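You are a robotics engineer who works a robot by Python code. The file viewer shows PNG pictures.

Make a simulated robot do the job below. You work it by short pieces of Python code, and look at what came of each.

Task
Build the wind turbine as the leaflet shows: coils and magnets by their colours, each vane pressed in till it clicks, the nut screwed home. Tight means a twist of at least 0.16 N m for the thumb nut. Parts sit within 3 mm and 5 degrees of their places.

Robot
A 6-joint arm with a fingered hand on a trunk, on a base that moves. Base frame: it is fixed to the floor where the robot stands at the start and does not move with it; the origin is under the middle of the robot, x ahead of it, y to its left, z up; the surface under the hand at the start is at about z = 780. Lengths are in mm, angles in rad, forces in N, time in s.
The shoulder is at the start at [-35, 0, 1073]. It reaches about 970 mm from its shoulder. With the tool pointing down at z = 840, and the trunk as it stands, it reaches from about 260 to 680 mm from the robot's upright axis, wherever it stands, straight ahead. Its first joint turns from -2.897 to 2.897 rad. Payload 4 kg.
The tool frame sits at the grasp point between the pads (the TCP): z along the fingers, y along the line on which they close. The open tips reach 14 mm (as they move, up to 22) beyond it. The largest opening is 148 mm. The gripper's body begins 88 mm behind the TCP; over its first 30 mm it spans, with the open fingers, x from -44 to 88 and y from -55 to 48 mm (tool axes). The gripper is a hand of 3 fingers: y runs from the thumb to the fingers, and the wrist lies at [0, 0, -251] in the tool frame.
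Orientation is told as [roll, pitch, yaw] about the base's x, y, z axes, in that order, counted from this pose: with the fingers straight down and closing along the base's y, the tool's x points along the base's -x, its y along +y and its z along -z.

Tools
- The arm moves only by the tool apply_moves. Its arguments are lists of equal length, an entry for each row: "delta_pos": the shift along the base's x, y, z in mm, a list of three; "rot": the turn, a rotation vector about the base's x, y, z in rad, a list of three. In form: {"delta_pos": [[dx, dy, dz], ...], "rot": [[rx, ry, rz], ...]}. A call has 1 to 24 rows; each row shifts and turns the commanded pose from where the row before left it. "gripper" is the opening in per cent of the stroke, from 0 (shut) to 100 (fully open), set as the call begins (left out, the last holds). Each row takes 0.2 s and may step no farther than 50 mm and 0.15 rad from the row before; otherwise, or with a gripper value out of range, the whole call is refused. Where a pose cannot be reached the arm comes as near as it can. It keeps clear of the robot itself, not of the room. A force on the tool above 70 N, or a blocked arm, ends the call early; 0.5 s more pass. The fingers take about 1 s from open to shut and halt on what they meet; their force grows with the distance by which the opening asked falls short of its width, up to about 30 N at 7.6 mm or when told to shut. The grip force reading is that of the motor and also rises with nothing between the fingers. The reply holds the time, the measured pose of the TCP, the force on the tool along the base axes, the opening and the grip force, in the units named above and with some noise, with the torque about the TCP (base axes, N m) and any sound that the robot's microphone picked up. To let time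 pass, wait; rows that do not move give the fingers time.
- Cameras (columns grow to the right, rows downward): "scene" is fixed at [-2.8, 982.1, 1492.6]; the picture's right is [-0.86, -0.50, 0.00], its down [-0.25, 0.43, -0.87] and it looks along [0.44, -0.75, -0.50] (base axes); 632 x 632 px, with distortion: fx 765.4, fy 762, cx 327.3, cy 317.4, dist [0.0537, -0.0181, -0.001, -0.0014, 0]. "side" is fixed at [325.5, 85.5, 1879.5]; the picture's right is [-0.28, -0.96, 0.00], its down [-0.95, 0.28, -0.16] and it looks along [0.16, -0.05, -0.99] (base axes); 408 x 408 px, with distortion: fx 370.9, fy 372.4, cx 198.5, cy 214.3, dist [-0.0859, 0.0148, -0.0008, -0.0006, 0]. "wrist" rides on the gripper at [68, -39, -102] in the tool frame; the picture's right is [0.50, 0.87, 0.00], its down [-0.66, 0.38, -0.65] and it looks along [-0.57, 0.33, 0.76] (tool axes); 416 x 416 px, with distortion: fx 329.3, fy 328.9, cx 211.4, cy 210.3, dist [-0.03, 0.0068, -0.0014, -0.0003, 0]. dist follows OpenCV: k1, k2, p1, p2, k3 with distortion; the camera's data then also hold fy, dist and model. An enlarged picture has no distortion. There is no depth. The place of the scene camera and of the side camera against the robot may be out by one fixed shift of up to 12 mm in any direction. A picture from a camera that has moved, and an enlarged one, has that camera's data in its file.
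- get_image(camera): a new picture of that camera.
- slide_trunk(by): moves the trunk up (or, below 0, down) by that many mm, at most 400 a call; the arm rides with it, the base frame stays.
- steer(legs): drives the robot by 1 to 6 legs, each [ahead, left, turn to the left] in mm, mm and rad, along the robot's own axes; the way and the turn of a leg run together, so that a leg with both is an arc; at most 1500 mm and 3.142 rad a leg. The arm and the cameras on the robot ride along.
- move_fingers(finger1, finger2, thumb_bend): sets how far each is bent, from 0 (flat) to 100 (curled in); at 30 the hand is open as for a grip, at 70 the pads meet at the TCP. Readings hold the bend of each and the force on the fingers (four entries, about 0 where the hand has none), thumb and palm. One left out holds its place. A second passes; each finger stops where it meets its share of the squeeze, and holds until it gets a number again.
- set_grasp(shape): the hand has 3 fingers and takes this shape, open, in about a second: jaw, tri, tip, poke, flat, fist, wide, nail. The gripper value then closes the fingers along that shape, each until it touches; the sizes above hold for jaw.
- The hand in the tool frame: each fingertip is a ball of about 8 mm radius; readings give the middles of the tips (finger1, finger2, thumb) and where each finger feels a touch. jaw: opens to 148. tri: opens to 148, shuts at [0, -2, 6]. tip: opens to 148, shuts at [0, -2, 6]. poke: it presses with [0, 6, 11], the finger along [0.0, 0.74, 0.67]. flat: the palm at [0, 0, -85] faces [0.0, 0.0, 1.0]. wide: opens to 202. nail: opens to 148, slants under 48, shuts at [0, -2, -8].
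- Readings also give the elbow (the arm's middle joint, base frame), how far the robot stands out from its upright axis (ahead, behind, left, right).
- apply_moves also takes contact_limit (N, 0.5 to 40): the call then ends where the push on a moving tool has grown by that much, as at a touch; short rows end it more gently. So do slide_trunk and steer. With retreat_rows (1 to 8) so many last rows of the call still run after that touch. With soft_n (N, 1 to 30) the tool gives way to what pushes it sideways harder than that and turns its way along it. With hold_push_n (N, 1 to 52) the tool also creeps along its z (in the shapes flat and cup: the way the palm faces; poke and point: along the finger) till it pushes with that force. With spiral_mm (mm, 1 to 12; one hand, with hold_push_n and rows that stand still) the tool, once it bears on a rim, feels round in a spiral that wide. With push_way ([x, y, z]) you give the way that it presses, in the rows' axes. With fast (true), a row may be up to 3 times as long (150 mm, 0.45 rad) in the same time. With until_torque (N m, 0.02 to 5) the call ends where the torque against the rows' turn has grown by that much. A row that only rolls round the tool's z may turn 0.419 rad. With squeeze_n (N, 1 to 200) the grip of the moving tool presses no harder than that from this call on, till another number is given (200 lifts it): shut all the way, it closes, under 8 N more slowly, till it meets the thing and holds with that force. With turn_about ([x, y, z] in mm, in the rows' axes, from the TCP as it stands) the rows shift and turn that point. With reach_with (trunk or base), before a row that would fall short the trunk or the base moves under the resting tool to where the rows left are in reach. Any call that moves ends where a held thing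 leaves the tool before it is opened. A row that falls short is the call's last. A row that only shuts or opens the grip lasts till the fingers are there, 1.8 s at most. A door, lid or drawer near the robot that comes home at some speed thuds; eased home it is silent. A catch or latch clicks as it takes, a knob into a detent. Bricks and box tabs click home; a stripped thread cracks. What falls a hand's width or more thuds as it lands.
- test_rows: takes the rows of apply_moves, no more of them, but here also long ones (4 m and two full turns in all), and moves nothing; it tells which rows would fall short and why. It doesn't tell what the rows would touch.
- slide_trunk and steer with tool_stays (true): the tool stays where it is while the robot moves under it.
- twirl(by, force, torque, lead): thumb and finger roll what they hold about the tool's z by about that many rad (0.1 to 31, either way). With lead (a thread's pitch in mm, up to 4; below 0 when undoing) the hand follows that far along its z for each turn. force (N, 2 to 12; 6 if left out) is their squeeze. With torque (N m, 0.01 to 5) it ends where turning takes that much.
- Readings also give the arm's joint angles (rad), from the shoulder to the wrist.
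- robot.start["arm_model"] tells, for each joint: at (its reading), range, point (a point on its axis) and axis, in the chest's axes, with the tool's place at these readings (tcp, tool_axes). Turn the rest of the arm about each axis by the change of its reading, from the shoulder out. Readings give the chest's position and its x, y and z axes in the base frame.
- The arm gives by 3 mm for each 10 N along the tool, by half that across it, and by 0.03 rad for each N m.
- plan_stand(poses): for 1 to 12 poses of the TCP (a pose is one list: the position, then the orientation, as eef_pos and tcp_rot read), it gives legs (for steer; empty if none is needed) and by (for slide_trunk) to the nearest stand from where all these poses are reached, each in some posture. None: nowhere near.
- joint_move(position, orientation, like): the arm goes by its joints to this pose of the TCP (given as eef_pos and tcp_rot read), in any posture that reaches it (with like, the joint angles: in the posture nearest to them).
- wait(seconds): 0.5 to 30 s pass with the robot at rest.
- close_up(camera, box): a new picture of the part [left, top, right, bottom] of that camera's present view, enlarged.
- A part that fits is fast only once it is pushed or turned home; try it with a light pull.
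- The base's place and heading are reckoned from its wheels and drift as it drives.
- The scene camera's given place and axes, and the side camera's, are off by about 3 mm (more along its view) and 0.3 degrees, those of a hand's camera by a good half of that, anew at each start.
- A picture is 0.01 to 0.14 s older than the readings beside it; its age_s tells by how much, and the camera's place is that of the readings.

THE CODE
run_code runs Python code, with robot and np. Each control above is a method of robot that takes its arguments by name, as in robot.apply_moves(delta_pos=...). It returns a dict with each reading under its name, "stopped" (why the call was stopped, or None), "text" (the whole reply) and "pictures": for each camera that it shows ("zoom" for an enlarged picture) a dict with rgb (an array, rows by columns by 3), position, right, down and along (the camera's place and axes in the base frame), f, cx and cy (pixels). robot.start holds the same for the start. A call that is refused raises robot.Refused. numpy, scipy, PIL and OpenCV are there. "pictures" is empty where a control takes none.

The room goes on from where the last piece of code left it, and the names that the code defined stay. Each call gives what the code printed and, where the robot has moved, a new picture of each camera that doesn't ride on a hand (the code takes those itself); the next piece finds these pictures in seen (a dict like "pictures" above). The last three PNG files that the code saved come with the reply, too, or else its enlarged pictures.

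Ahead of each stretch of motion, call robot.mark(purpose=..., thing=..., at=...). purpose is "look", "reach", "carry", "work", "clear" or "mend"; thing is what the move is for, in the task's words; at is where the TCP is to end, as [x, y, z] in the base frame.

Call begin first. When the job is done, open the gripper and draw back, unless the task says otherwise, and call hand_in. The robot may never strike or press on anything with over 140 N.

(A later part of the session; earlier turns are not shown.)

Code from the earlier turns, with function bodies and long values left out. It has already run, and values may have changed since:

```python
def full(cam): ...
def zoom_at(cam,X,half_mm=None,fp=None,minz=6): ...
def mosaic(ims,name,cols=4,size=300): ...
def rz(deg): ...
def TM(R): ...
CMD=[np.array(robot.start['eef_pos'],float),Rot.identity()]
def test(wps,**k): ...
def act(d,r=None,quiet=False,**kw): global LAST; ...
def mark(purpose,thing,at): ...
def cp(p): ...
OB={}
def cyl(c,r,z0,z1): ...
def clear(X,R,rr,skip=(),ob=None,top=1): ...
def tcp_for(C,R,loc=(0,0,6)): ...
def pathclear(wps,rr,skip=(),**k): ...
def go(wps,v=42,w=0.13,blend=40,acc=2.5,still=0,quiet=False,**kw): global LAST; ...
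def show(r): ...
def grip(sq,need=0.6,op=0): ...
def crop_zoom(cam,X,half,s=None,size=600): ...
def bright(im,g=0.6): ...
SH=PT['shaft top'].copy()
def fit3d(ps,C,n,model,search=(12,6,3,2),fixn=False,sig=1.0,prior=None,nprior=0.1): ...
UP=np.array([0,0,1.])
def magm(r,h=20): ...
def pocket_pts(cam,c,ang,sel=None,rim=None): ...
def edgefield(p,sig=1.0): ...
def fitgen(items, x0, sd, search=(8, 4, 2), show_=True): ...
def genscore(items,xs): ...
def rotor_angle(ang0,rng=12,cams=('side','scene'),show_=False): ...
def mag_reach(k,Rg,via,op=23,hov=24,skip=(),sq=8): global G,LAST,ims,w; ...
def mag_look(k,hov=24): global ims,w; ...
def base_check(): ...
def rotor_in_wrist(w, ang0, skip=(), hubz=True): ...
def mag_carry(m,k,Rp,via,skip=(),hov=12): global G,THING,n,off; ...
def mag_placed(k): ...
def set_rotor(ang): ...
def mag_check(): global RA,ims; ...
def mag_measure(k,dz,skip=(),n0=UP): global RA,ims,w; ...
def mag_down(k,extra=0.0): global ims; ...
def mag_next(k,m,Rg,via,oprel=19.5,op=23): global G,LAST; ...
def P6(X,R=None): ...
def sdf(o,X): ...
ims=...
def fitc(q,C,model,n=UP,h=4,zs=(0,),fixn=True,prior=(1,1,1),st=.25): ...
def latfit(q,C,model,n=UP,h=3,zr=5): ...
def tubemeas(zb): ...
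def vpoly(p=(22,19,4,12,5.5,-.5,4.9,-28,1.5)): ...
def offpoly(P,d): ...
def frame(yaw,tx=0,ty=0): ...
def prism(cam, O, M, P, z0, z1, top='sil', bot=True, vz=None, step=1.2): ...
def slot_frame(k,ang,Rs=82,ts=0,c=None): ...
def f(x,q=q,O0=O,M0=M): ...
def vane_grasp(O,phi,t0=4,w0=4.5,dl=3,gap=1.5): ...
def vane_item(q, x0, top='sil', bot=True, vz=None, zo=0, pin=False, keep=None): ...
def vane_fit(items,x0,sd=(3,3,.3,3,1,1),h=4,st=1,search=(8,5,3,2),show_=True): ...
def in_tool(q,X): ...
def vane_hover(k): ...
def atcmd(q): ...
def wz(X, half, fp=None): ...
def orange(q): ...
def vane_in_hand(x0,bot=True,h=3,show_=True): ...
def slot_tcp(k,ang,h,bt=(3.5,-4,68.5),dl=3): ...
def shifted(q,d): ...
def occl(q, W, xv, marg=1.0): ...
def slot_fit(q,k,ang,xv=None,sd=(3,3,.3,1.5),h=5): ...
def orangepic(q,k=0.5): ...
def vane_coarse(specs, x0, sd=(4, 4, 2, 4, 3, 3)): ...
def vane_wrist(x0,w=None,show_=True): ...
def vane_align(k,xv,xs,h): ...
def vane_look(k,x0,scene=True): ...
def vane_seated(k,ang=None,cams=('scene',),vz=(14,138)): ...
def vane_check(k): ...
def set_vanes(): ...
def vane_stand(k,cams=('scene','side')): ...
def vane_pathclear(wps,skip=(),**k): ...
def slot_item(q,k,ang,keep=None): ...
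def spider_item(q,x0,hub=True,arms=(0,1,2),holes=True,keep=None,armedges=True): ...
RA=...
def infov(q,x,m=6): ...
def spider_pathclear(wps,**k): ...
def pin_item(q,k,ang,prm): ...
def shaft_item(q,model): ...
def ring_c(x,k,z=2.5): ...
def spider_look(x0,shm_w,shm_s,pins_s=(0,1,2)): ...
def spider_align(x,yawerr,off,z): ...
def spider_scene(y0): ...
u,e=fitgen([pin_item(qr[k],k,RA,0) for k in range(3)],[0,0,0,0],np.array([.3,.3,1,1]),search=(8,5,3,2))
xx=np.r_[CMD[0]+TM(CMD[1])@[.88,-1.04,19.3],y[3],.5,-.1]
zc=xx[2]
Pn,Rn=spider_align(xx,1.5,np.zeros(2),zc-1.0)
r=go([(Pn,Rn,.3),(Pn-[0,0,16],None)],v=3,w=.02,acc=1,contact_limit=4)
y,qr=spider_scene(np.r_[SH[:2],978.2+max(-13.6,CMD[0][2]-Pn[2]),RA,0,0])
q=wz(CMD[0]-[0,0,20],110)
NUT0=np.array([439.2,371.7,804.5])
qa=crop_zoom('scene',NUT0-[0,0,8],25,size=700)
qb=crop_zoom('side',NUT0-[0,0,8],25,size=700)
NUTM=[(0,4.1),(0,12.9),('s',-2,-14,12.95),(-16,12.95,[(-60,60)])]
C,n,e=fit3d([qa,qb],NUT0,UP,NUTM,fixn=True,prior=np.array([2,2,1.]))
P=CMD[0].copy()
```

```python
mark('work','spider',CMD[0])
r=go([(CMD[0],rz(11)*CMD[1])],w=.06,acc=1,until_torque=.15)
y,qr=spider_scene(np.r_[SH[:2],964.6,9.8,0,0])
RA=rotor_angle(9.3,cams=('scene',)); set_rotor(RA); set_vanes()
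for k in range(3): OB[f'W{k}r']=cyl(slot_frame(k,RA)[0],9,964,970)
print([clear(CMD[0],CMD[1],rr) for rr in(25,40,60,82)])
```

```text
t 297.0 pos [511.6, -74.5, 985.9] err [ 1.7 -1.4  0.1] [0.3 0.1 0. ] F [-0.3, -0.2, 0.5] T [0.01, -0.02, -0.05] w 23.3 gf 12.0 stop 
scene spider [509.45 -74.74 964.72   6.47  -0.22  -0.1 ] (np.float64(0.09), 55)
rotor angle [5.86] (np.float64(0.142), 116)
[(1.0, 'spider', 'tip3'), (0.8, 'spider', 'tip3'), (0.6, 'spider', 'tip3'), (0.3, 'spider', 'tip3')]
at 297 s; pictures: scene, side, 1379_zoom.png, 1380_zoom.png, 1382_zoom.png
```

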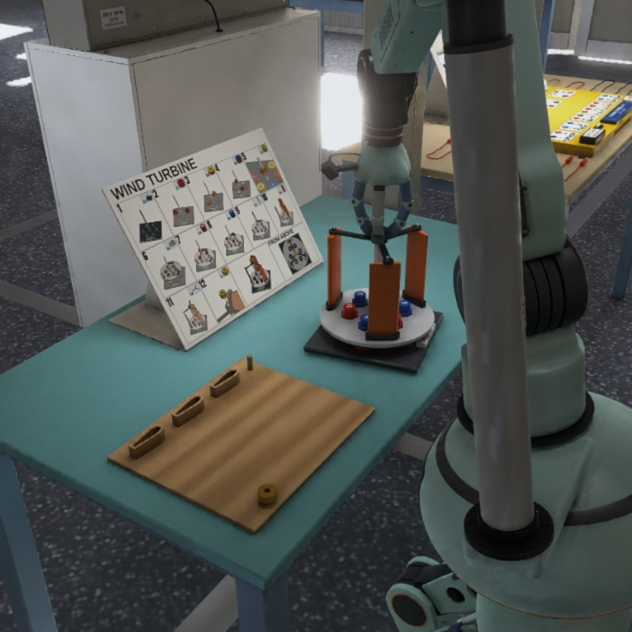

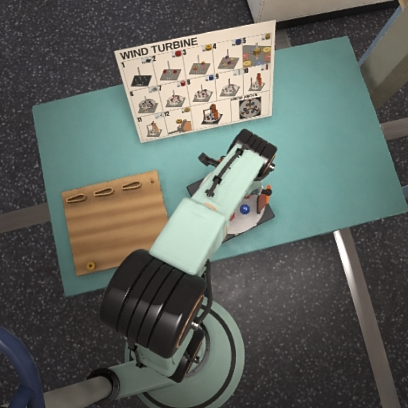

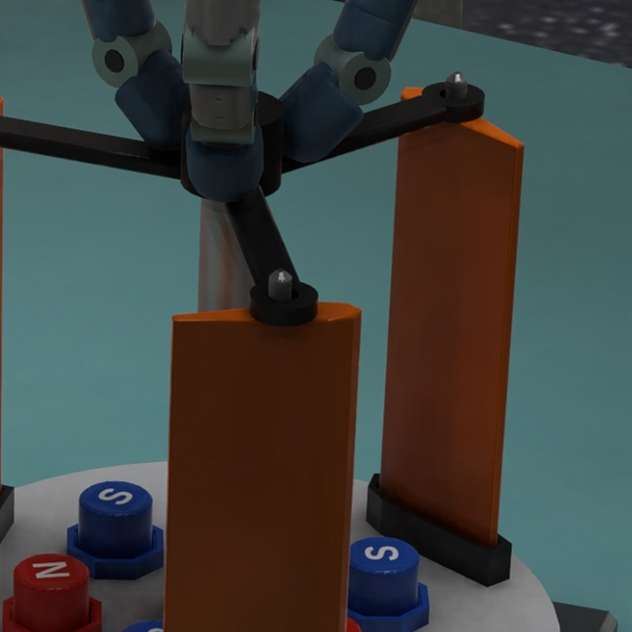

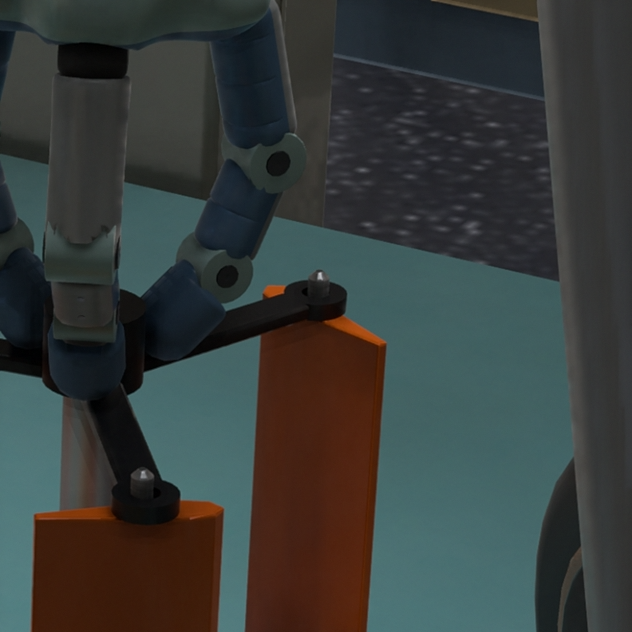

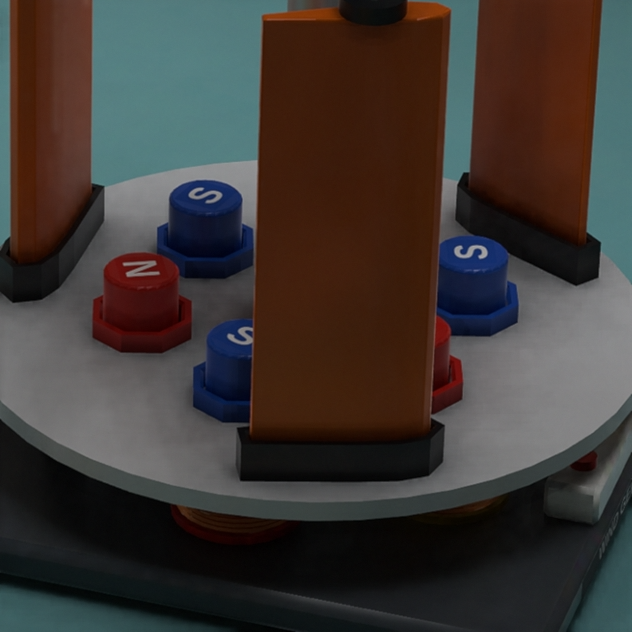

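```python
P=CMD[0].copy(); NUT0=C.copy()
RG=rz(-62); G=tcp_for(NUT0-[0,0,5.3],RG)+[-1,1.5,0]; H=G+[0,0,40]
wps=[(np.array([P[0],P[1],1040.]),None,20),(np.array([520,150,1020.]),rz(-115),60),(H+[10,-20,50],RG,40),(H,RG)]
pathclear(wps,82,skip=('spider','sphub')); pathclear(wps,32,skip=('spider','sphub'))
if test(wps+[(G,None)]):
    mark('clear','spider',wps[0][0])
    LAST=robot.set_grasp(shape='tip'); show(LAST); print(LAST['fingertips'],LAST['finger forces'])
    mark('reach','thumb nut',G)
    r=go(wps,gripper=32,w=.14); print(r['joint angles'],r['fingertips'])
    ims.clear(); NUTM=[(0,4.1),(0,12.75),(-11,12.75,[(-60,60)])]
    q=wz(NUT0-[0,0,5],25); Cn,_,e=fitc(q,NUT0,NUTM,h=5,prior=(2,2,1.)); print(Cn,e,Cn-CMD[0])
    qs=crop_zoom('scene',[*SH[:2],900],130,size=900); qd=crop_zoom('side',[*SH[:2],920],115,size=900)
    mosaic(ims+[bright(full('wrist')['rgb'],.7)],'a.png',2,600); mosaic([bright(qs['rgb'],.7),bright(qd['rgb'],.8)],'b.png',2,900)
```

```text
clearance (7.6, 'W0r', 'tip1', 0)
clearance (17.3, 'shaft', 'tip2', 0)
20 rows: every row is in reach
t 297.9 pos [511.6, -74.2, 985.9] err [ 1.7 -1.1  0.1] [0.4 0.1 0.1] F [-0.4, 0.5, 0.0] T [-0.01, 0.0, -0.04] w 137.8 gf 0.0 stop 
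[[68.1, 39.8, 6.3], [-67.7, 39.2, 6.7], [-0.6, -78.6, 6.6]] [0.0, 0.0, 0.0, 0.1, 0.0, 0.1]
t 302.0 pos [439.0, 372.1, 843.8] err [ 0.8 -1.2 -1.4] [-0.1  0.4  0.2] F [0.0, -0.6, 0.2] T [0.01, 0.0, 0.01] w 47.0 gf 0.1 stop 
[-0.707, 0.218, 0.0, 2.482, -0.335, 0.332, 0.529] [[27.5, 16.1, 6.0], [-27.2, 16.2, 5.9], [0.5, -31.1, 6.3]]
[438.32 372.64 804.4 ] 0.04935559391323407 [  0.15  -0.64 -40.81]
at 302 s; pictures: scene, side, a.png, b.png
```

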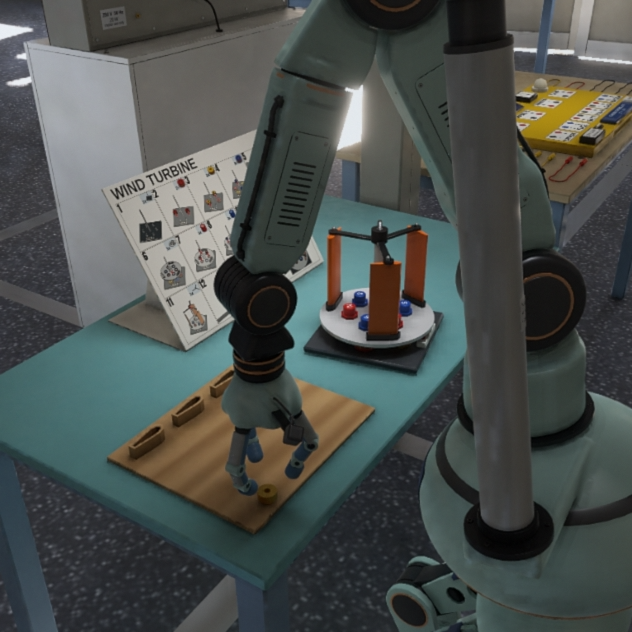

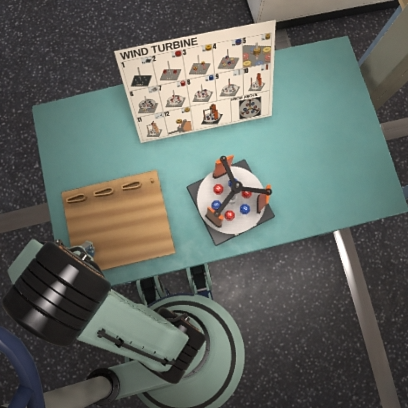

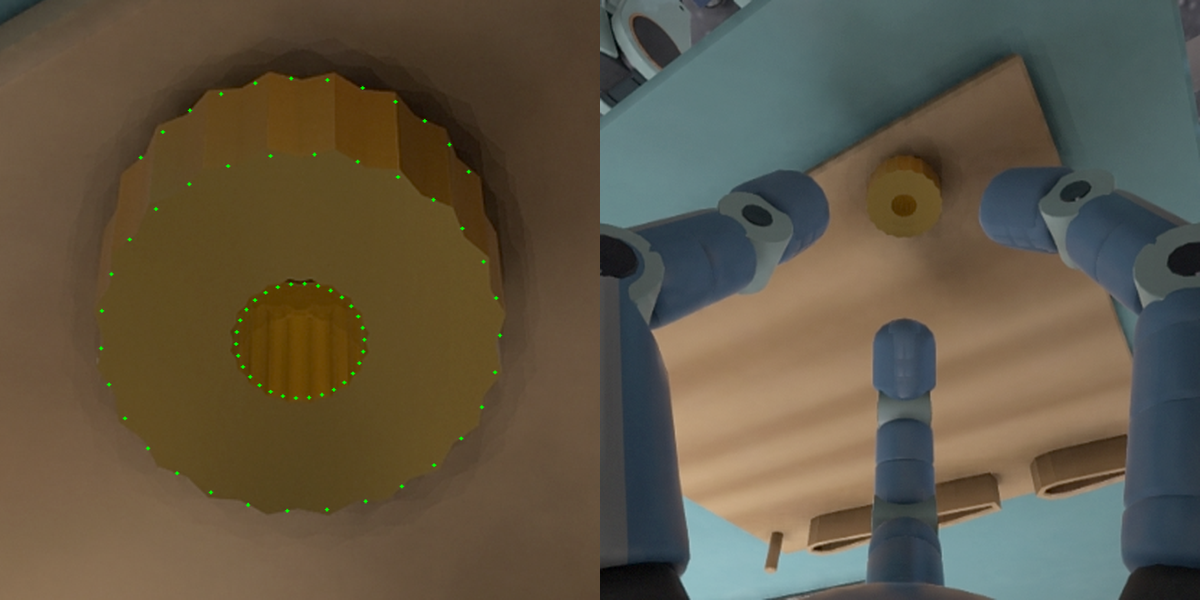

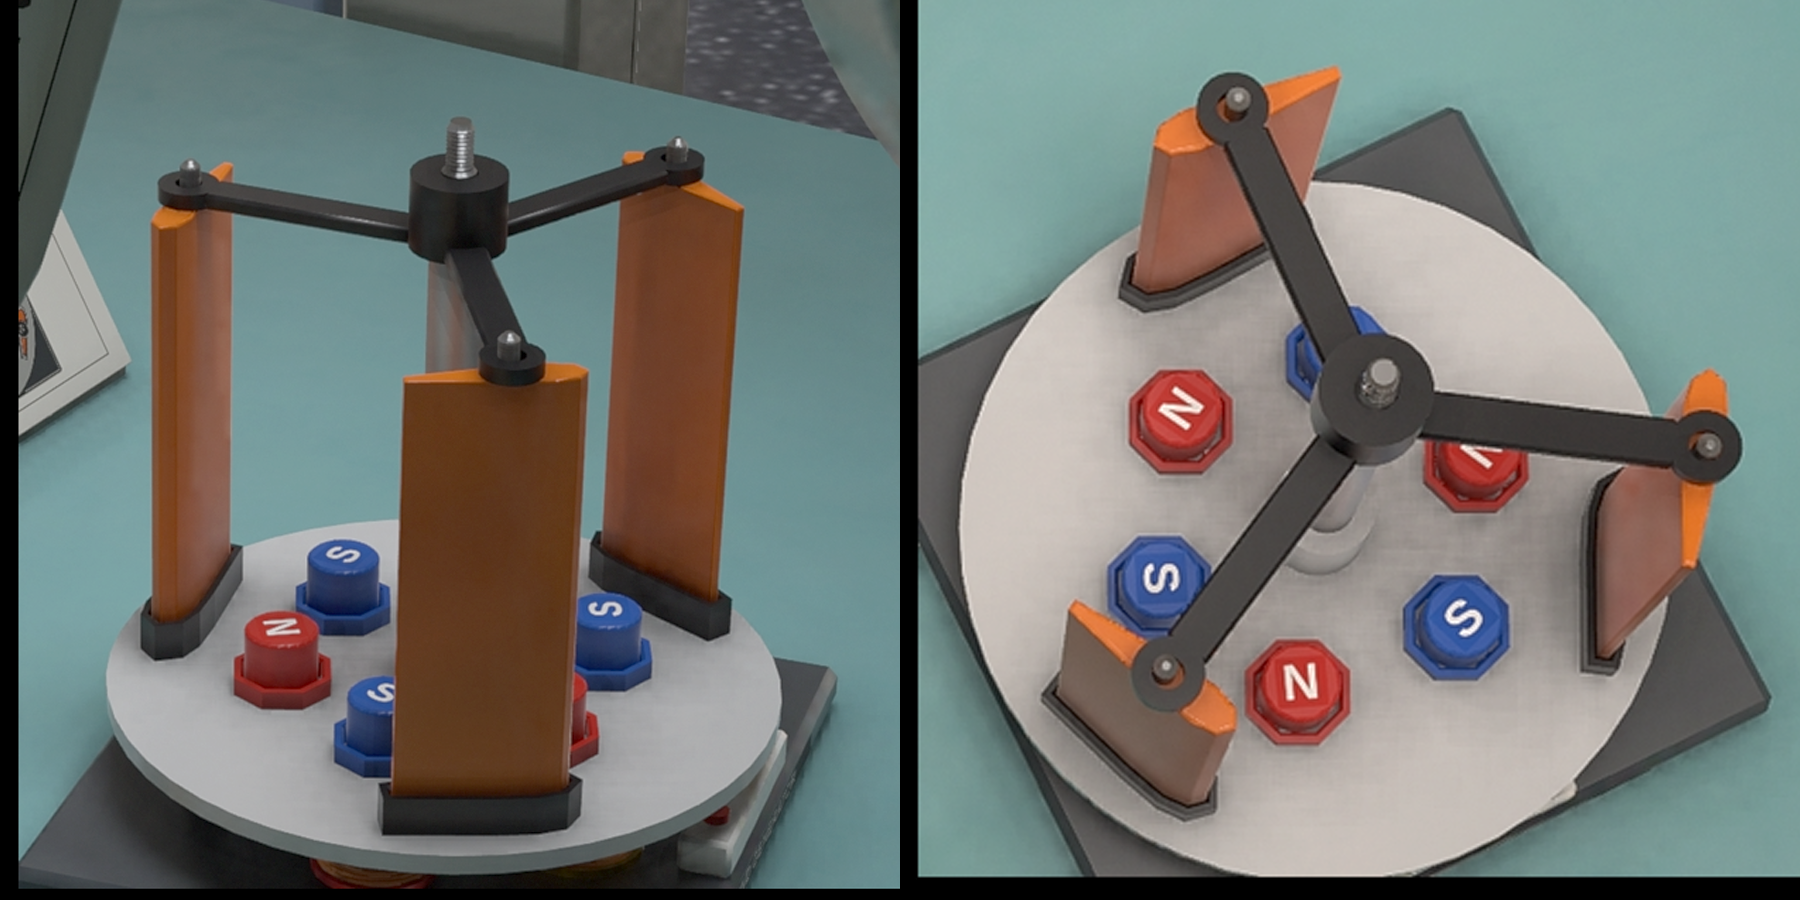

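```python
ims.clear()
Cs,_,e=fit3d([cp(zoom_at('side',SH,half_mm=8)),crop_zoom('scene',SH-[0,0,8],20)],SH,UP,([(0,3.05)],[(0,3.0,[(90,270)]),('s',-4,-13,3.85)]),search=(8,4,2),fixn=True,prior=np.array([3,3,1.])); print('shaft tip',Cs-SH,e)
RA=rotor_angle(RA); set_rotor(RA); set_vanes()
G=np.r_[Cn[:2]+[0,.2],Cn[2]-5.2+6+.3]
r=go([(G+[0,0,18],None,8),(G,None)],v=20)
r=grip(10); show(r); print(r['touch'])
OB.pop('nut',None)
q=wz(NUT0-[0,0,5],30); mosaic([bright(q['rgb'],.6),bright(crop_zoom('scene',NUT0,40,size=600)['rgb'],.6)],'a.png',2,600)
```

```text
shaft tip [ 0.   -0.12 -0.11] 0.04896471867954965
rotor angle [5.5] (np.float64(0.242), 136)
t 303.2 pos [437.8, 371.3, 804.0] err [-0.5 -1.5 -1.5] [0.1 0.3 0.2] F [-0.3, 0.8, -0.6] T [0.01, 0.0, 0.0] w 47.0 gf 0.1 stop 
grip t 304.7 w 22.2 gf 10.1 [[16.1, 9.1, 4.6], [-16.0, 10.7, 5.6], [0.0, -16.9, 5.1]] [6.4, 7.0, 0.1, 0.0, 6.9, 0.0] (array([-0.38,  1.32]), np.float64(18.22262373773583))
t 304.7 pos [437.9, 371.3, 804.3] err [-0.4 -1.5 -1.2] [0.1 0.3 0.2] F [0.15, -0.02, 0.31] T [0.0, -0.01, 0.01] w 22.2 gf 10.1 stop 
[[11.6, 5.2, 5.0], [-11.3, 6.2, 6.4], [-1.1, -11.5, 4.7]]
at 305 s; pictures: scene, side, a.png
```

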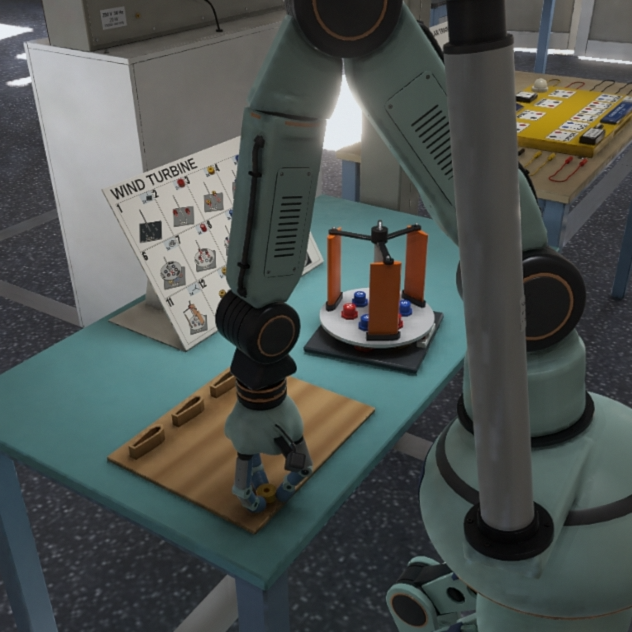

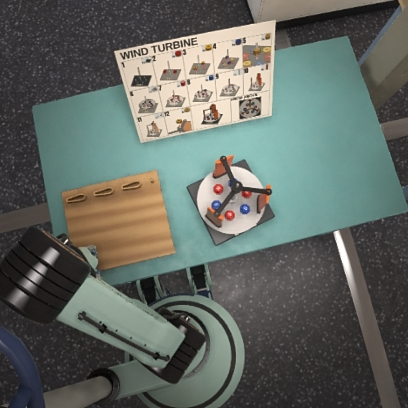

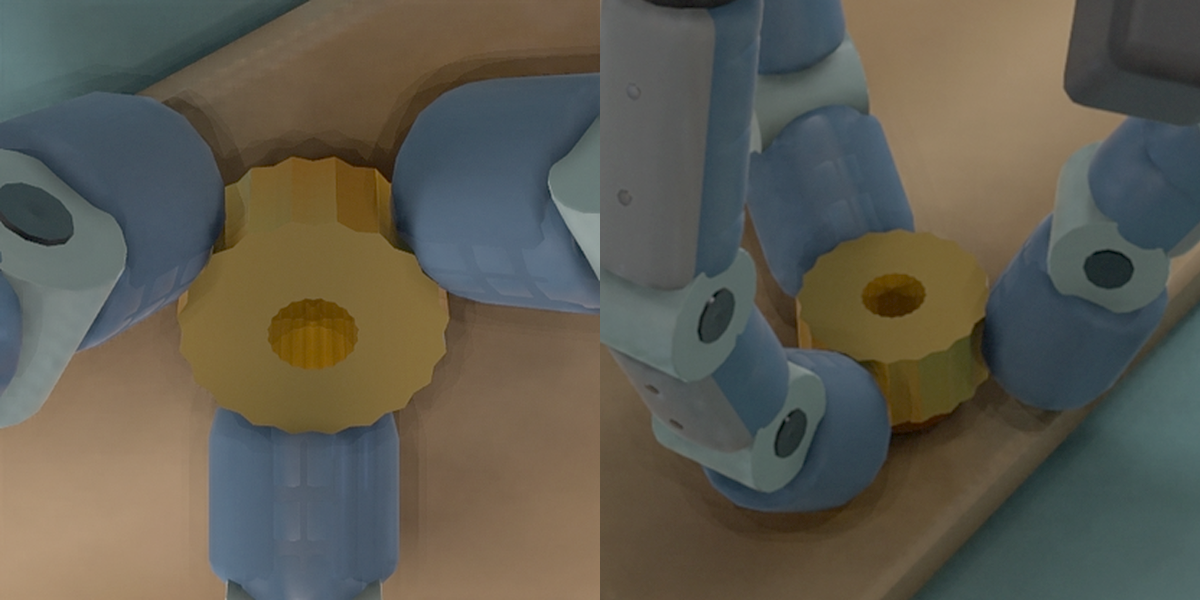

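```python
P=CMD[0].copy(); RH=rz(25); H=np.array([SH[0]+.3,SH[1]-.3,1002.3+8+16.5])
wps=[(P+[0,0,50],None,25),(np.array([500,190,1030.]),rz(-20),60),(H+[0,14,20],RH,18),(H,RH)]
c=pathclear(wps,18)
if c>8 and test(wps+[(H-[0,0,26],None)]):
    mark('carry','thumb nut',H-[0,0,10])
    r=go(wps,v=38,acc=3,w=.14); print(r['fingertips'],r['finger forces'],r["joints allow a turn about the tool's z of"])
    q=wz(H-[0,0,15],35); mosaic([bright(q['rgb'],.6),bright(crop_zoom('scene',H-[0,0,18],35,size=800)['rgb'],.6)],'a.png',2,800)
```

```text
clearance (13.5, 'shaft', 'tip2', 16)
18 rows: every row is in reach
t 308.9 pos [511.0, -77.4, 1026.1] err [ 1.  -2.5 -0.7] [ 0.2 -0.1 -0.1] F [-0.4, 0.2, -0.1] T [-0.03, 0.03, 0.0] w 22.1 gf 10.1 stop 
[[15.0, 9.7, 4.8], [-17.1, 8.6, 5.1], [0.0, -16.9, 5.1]] [7.0, 9.6, 0.0, 0.0, 9.3, 0.0] [5.76, -0.175]
at 309 s; pictures: scene, side, a.png
```

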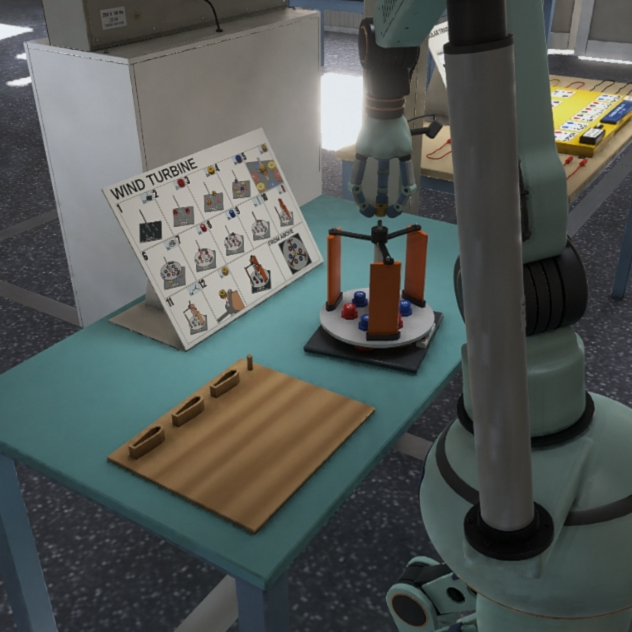

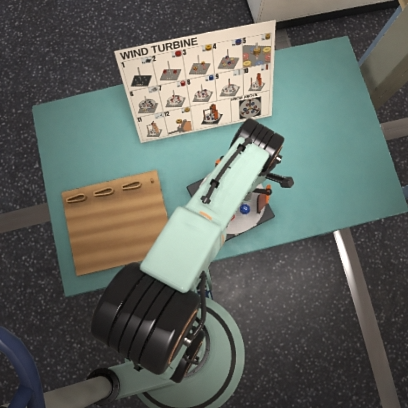

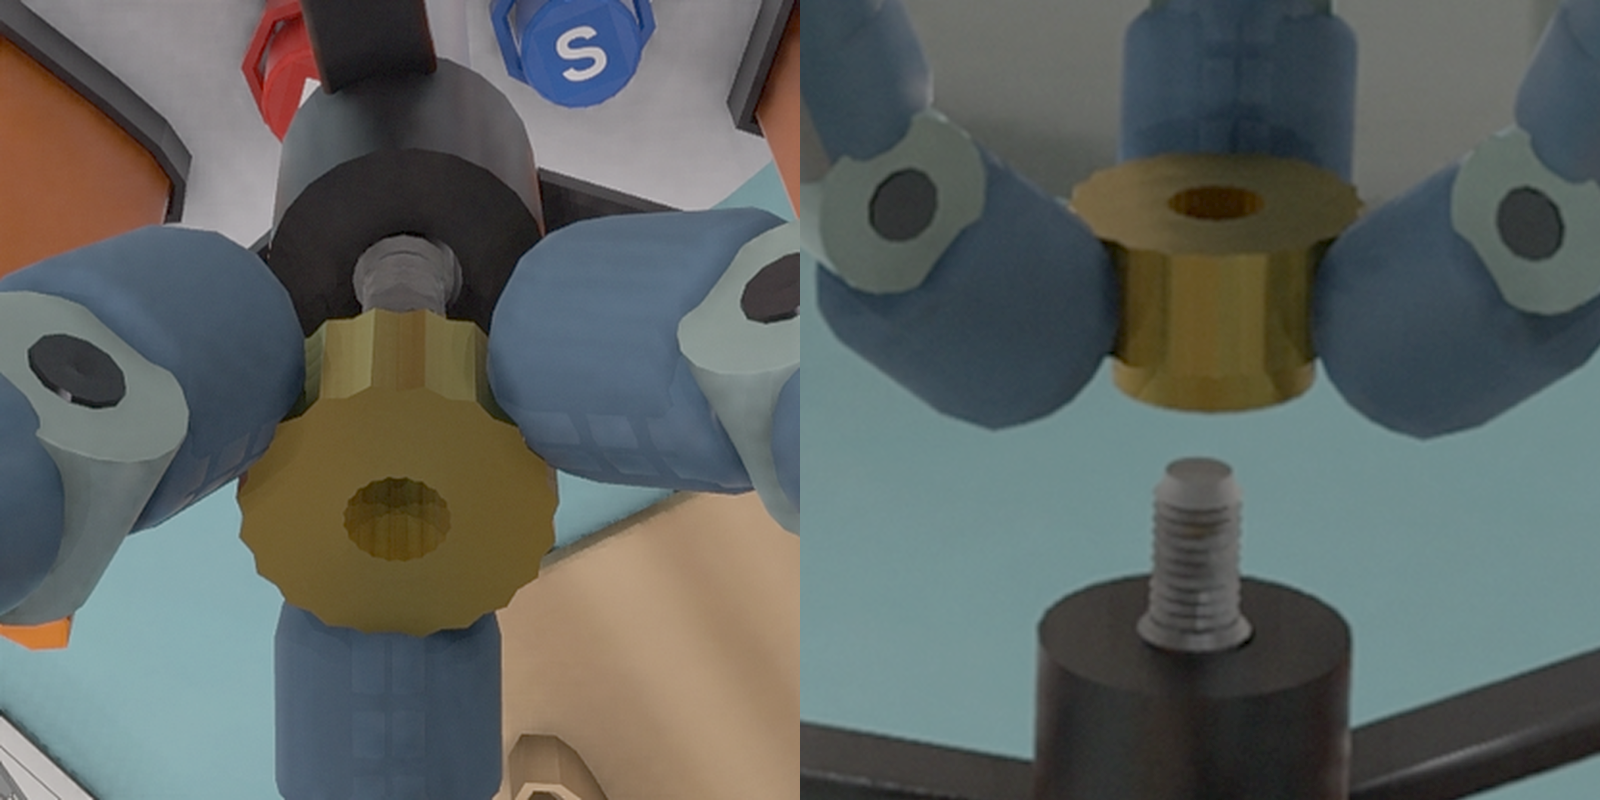

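```python
NUTW=[(0,4.15),(0,12.75,[(-35,35),(70,160),(200,290)]),(-11,12.75,[(-25,25)])]
NUTS=[(0,4.15),(0,12.75,[(-35,35),(80,280)]),(-16,9,[(-60,60)])]
def nut_look(z0):
    ims.clear(); w=full('wrist'); C0=np.r_[SH[:2],z0]
    qw=wz(C0-[0,0,10],28,w); qs=crop_zoom('scene',C0-[0,0,14],30,size=800)
    HW=[(-15.7,13.95,[(-70,70)]),('s',-18,-32,14)]
    sw,_,e0=fitc(qw,SH,HW+([(-16,4.95,[(-80,80)])] if z0>1020 else []),h=4,prior=(2,2,.1))
    ss=latfit(qs,SH,[(-15.7,13.95,[(-90,90)]),('s',-18,-30,14)],zr=2)
    qw=shifted(qw,sw-SH); qs=shifted(qs,ss-SH)
    cs=latfit(qs,C0,NUTS,zr=4); cw,_,_=fitc(qw,np.r_[SH[:2],cs[2]],NUTW,h=4,prior=(2,2,.1)); del ims[-2:]
    C,n,e=fit3d([qw,qs],cw,UP,(NUTW,NUTS),search=(8,5,3,2),prior=np.array([2,2,2.]),nprior=.05)
    b=C-16*n; print('wrist shift',sw-SH,'scene shift',ss-SH,'nut top',C-SH,'bottom',b-SH,'lean',np.degrees(n[:2]),e,'top in tool',TM(CMD[1]).T@(C+sw-SH-CMD[0]))
    mosaic(ims,'a.png',2,550); return C,n,sw-SH
C,n,dw=nut_look(1026)
```

```text
wrist shift [0.76 1.96 0.08] scene shift [-0.09 -0.04  0.25] nut top [ 0.35 -1.23 24.29] bottom [-0.12 -1.06  8.3 ] lean [ 1.7 -0.6] 0.06714406467332854 top in tool [-1.16  0.59  0.13]
at 309 s; pictures: a.png
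```

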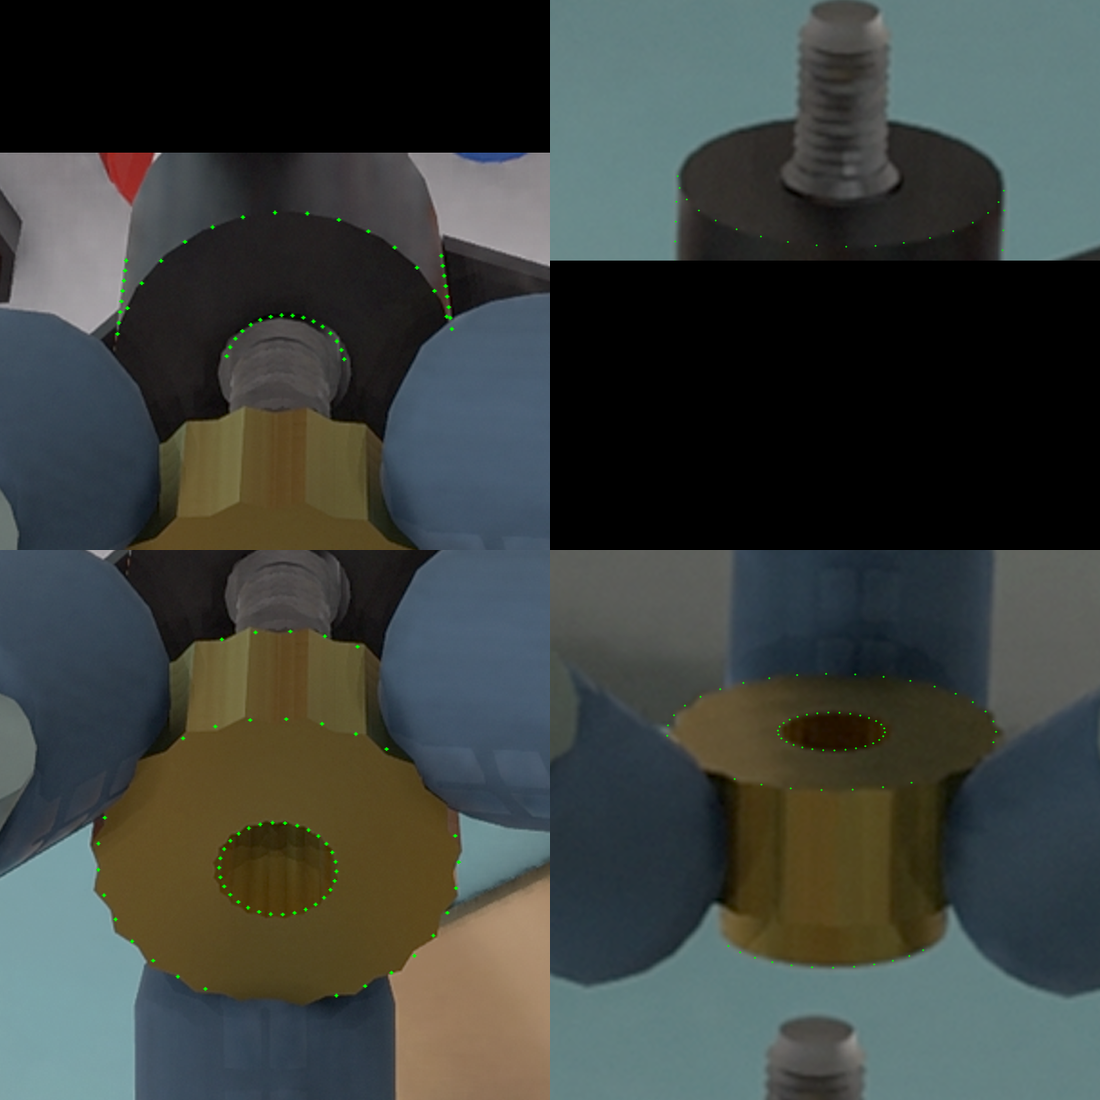

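```python
P=CMD[0].copy(); Zt=P[2]-8.3   # TCP height with the nut's bottom level with the shaft tip
r=go([(P+[.05,1.05,-4],None,1),(P+[0,1.05,-20],None)],v=2.5,acc=1,contact_limit=3); print('below tip',Zt-CMD[0][2],r['fingertips'],r['finger forces'],r.get('heard'))
C,n,dw=nut_look(1002.3+16-(Zt-CMD[0][2]))
```

```text
t 311.5 pos [511.7, -75.9, 1008.1] err [ 1.7 -2.1  0. ] [-0.1 -0.3 -0. ] F [0.4, 0.3, 0.5] T [-0.04, -0.01, 0.01] w 21.8 gf 9.8 stop stopped in row 10: the force on the tool changed by as much as was ask
below tip 10.40822517972424 [[16.0, 7.7, 5.0], [-17.1, 8.6, 5.1], [0.1, -17.3, 6.8]] [7.1, 10.4, 0.0, 0.0, 10.7, 0.0] None
wrist shift [-4.21 -3.07 -0.  ] scene shift [-0.18 -0.09  0.  ] nut top [4.55 3.6  7.5 ] bottom [ 4.57  3.83 -8.5 ] lean [-0.09 -0.84] 0.05709390615450821 top in tool [ 0.06 -0.21 -1.71]
at 312 s; pictures: scene, side, a.png
```

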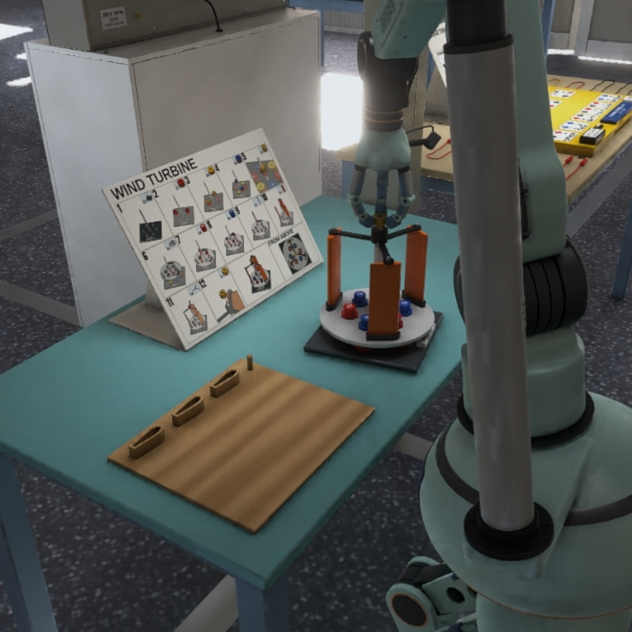

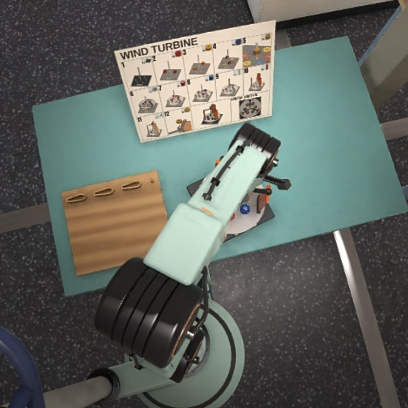

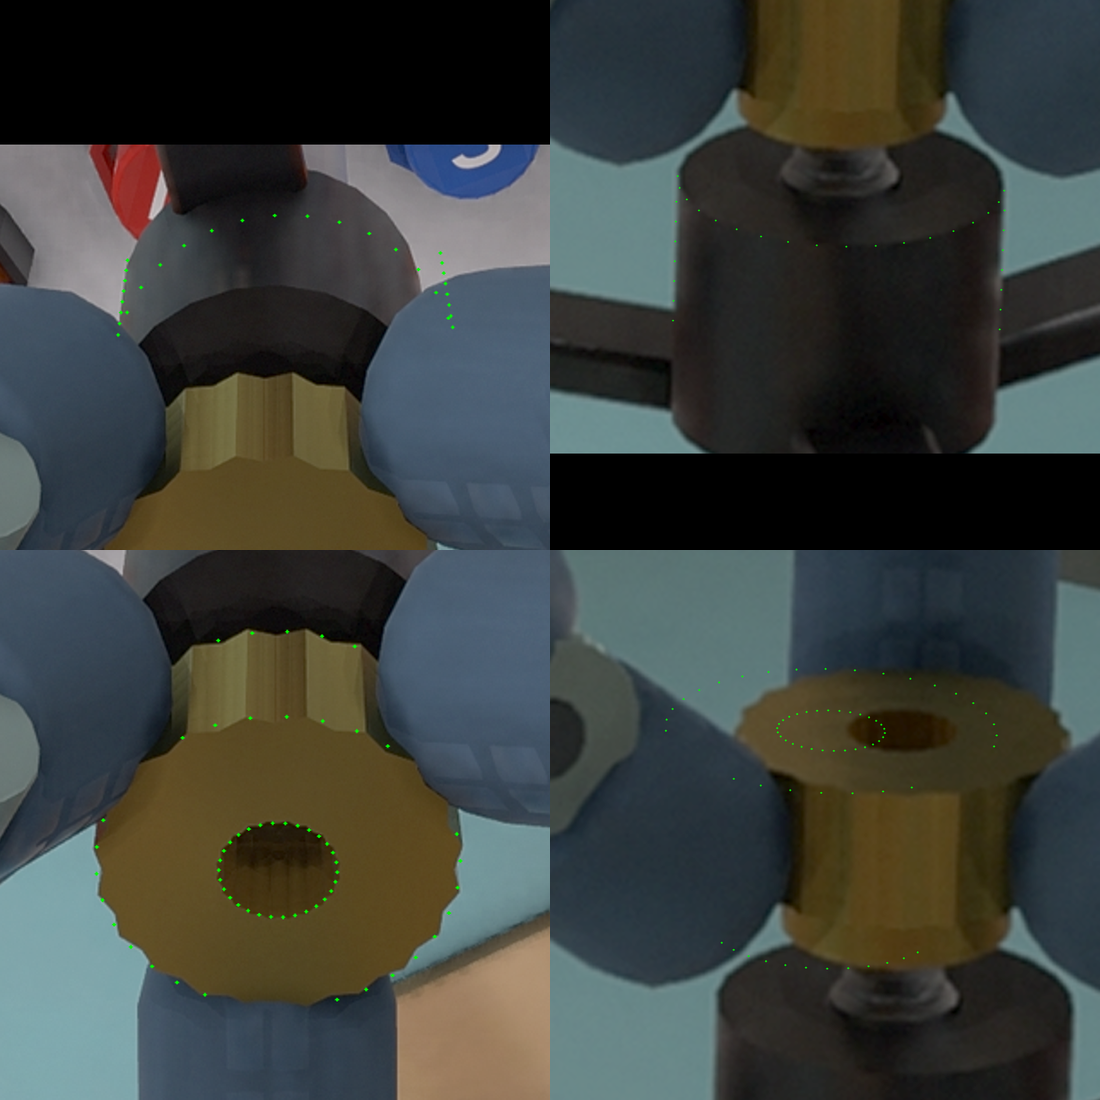

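```python
def nut_gap(z0,show_=True):
    ims.clear(); qs=crop_zoom('scene',np.r_[SH[:2],z0-14],30,size=800); HM=[(-15.7,13.95,[(-70,70)]),('s',-18,-30,14)]
    ss=latfit(qs,SH,HM,zr=1.5,h=1.5); ss,_,_=fit3d([qs],ss,UP,HM,search=(4,2),fixn=True,prior=np.array([.05,.05,1]))
    NM=[(0,4.15),(0,12.75,[(-180,180)]),(-16,9,[(-60,60)])]
    cs=latfit(qs,np.r_[SH[:2],z0],NM,zr=3,h=1.5); cs,_,e=fit3d([qs],cs,UP,NM,search=(4,2),fixn=True,prior=np.array([.1,.1,1]))
    print('nut top',cs[2].round(2),'hub top',(ss[2]-15.7).round(2),'gap',(cs[2]-16-ss[2]+15.7).round(2),round(e,2))
    if show_: mosaic([bright(qs['rgb'],.6),ims[-1]],'a.png',2,600)
    return cs[2]
z1=nut_gap(1009.5)
mark('work','thumb nut',CMD[0]-[0,0,7])
st=[.2]+[.41]*12+[.3,.15]
r=act([[0,0,0]]*len(st),[[0,0,-a] for a in st],hold_push_n=2.5,until_torque=.13); print(r['text'][-600:])
z2=nut_gap(z1-1); print(z1-z2)
```

```text
nut top 1009.37 hub top 986.7 gap 6.67 0.05
t 314.9 pos [510.4, -75.5, 1005.1] err [0. 0. 0.] [0. 0. 0.] F [2.7, 0.6, 2.4] T [-0.01, -0.03, -0.02] w 22.1 gf 9.7 stop 
4.0, 64.0]
finger forces: [5.8, 11.0, 0.0, 0.1, 10.7, 0.0]
fingertips: [[15.0, 7.2, 5.4], [-16.5, 8.2, 5.1], [0.1, -17.1, 6.1]]
touch: [[10.2, 5.4, 4.4], [-13.1, 5.6, 4.9], [-0.8, -13.0, 6.0]]
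joint angles: [0.756, 0.031, 0.0, 2.061, 0.145, 0.927, 2.731]
elbow: [303.6, 138.3, 1434.9]
joints allow a turn about the tool's z of: [0.175, -5.76]
trunk travel left (down, up): [-225.0, 92.0]
robot x, y, heading: [240.3, 175.5, 0.005]
stands out: [330.0, 302.0, 354.0, 361.0]
chest position: [175.7, 177.2, 1077.4]
chest axes: [[0.9856, 0.003, -0.1688], [-0.0031, 1.0, -0.0001], [0.1688, 0.0007, 0.9857]]
nut top 1008.28 hub top 986.77 gap 5.51 0.04
1.09323631881864
at 315 s; pictures: scene, side, a.png
```

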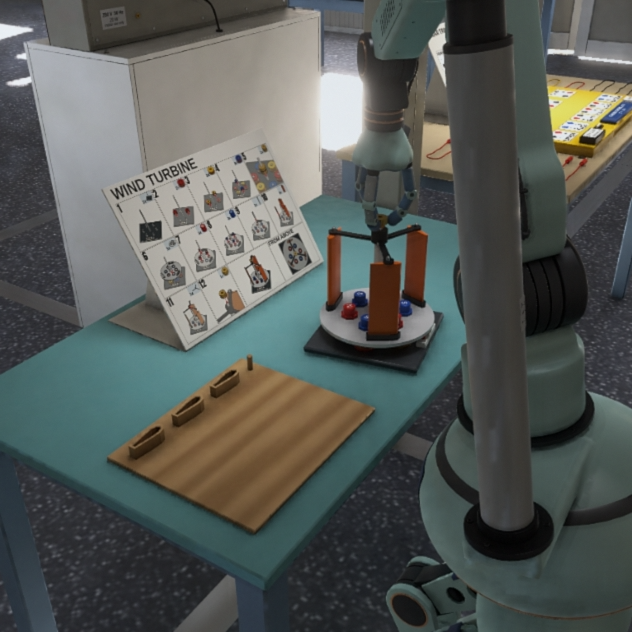

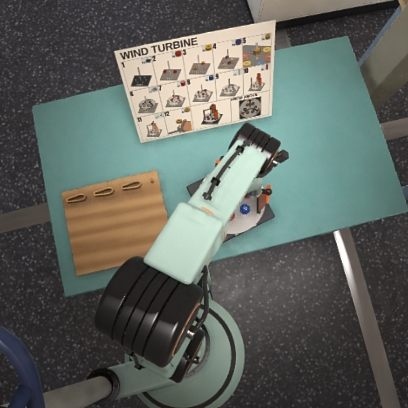

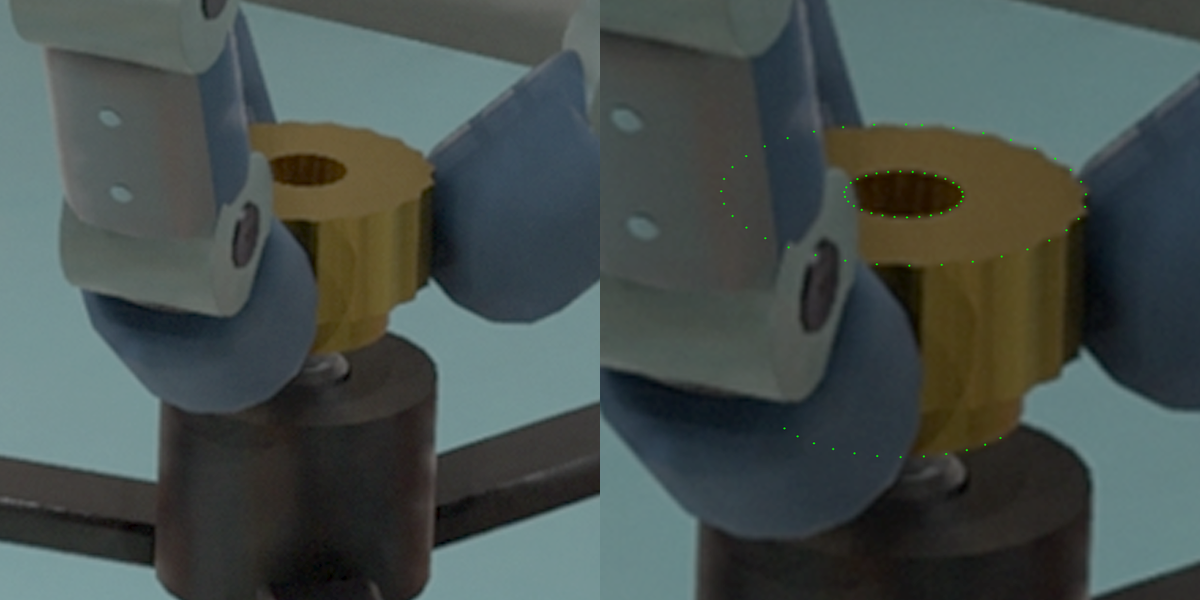

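```python
def rolls(total,mx=.415):
    n=int(np.ceil((abs(total)-.42)/mx)); return [np.sign(total)*a for a in [.21]+[(abs(total)-.42)/n]*n+[.21]]
def rewind(ang,shift):
    st=rolls(ang); r=act([shift]+[[0,0,0]]*len(st),[[0,0,0]]+[[0,0,a] for a in st],gripper=23,quiet=True)
    print('rewound t',r['time_s'],r['eef_pos'],r['gripper_width'],r["joints allow a turn about the tool's z of"],r['stopped']); return r
def stroke(ang,sq=8,lim=.13):
    st=rolls(ang); r=act([[0,0,0]]*(len(st)+1),[[0,0,0]]+[[0,0,-a] for a in st],gripper=0,squeeze_n=sq,until_torque=lim)
    print('   ',r['fingertips'],r['finger forces'],r["joints allow a turn about the tool's z of"]); return r
r=act([[0,0,0]],gripper=23,quiet=True); print(r['time_s'],r['gripper_width'])
rewind(5.68,[.6,0,2.2]); z=nut_gap(z2,False)
r=stroke(5.78); z3=nut_gap(z2-1.15)
```

```text
316.4 34.0
rewound t 320.2 [511.3, -75.2, 1007.8] 34.5 [5.934, 0.0] None
nut top 1008.3 hub top 986.77 gap 5.53 0.05
t 324.9 pos [511.4, -75.4, 1007.8] err [0.4 0.1 0.5] [0.3 0.3 0.5] F [1.1, -1.0, 0.0] T [-0.03, 0.03, 0.02] w 21.0 gf 5.9 stop 
    [[14.6, 9.8, 5.3], [-17.5, 8.9, 5.8], [0.3, -18.4, 6.3]] [3.3, 5.2, 0.1, 0.0, 6.2, 0.0] [0.175, -5.76]
nut top 1007.15 hub top 986.73 gap 4.42 0.04
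at 325 s; pictures: scene, side, a.png
```

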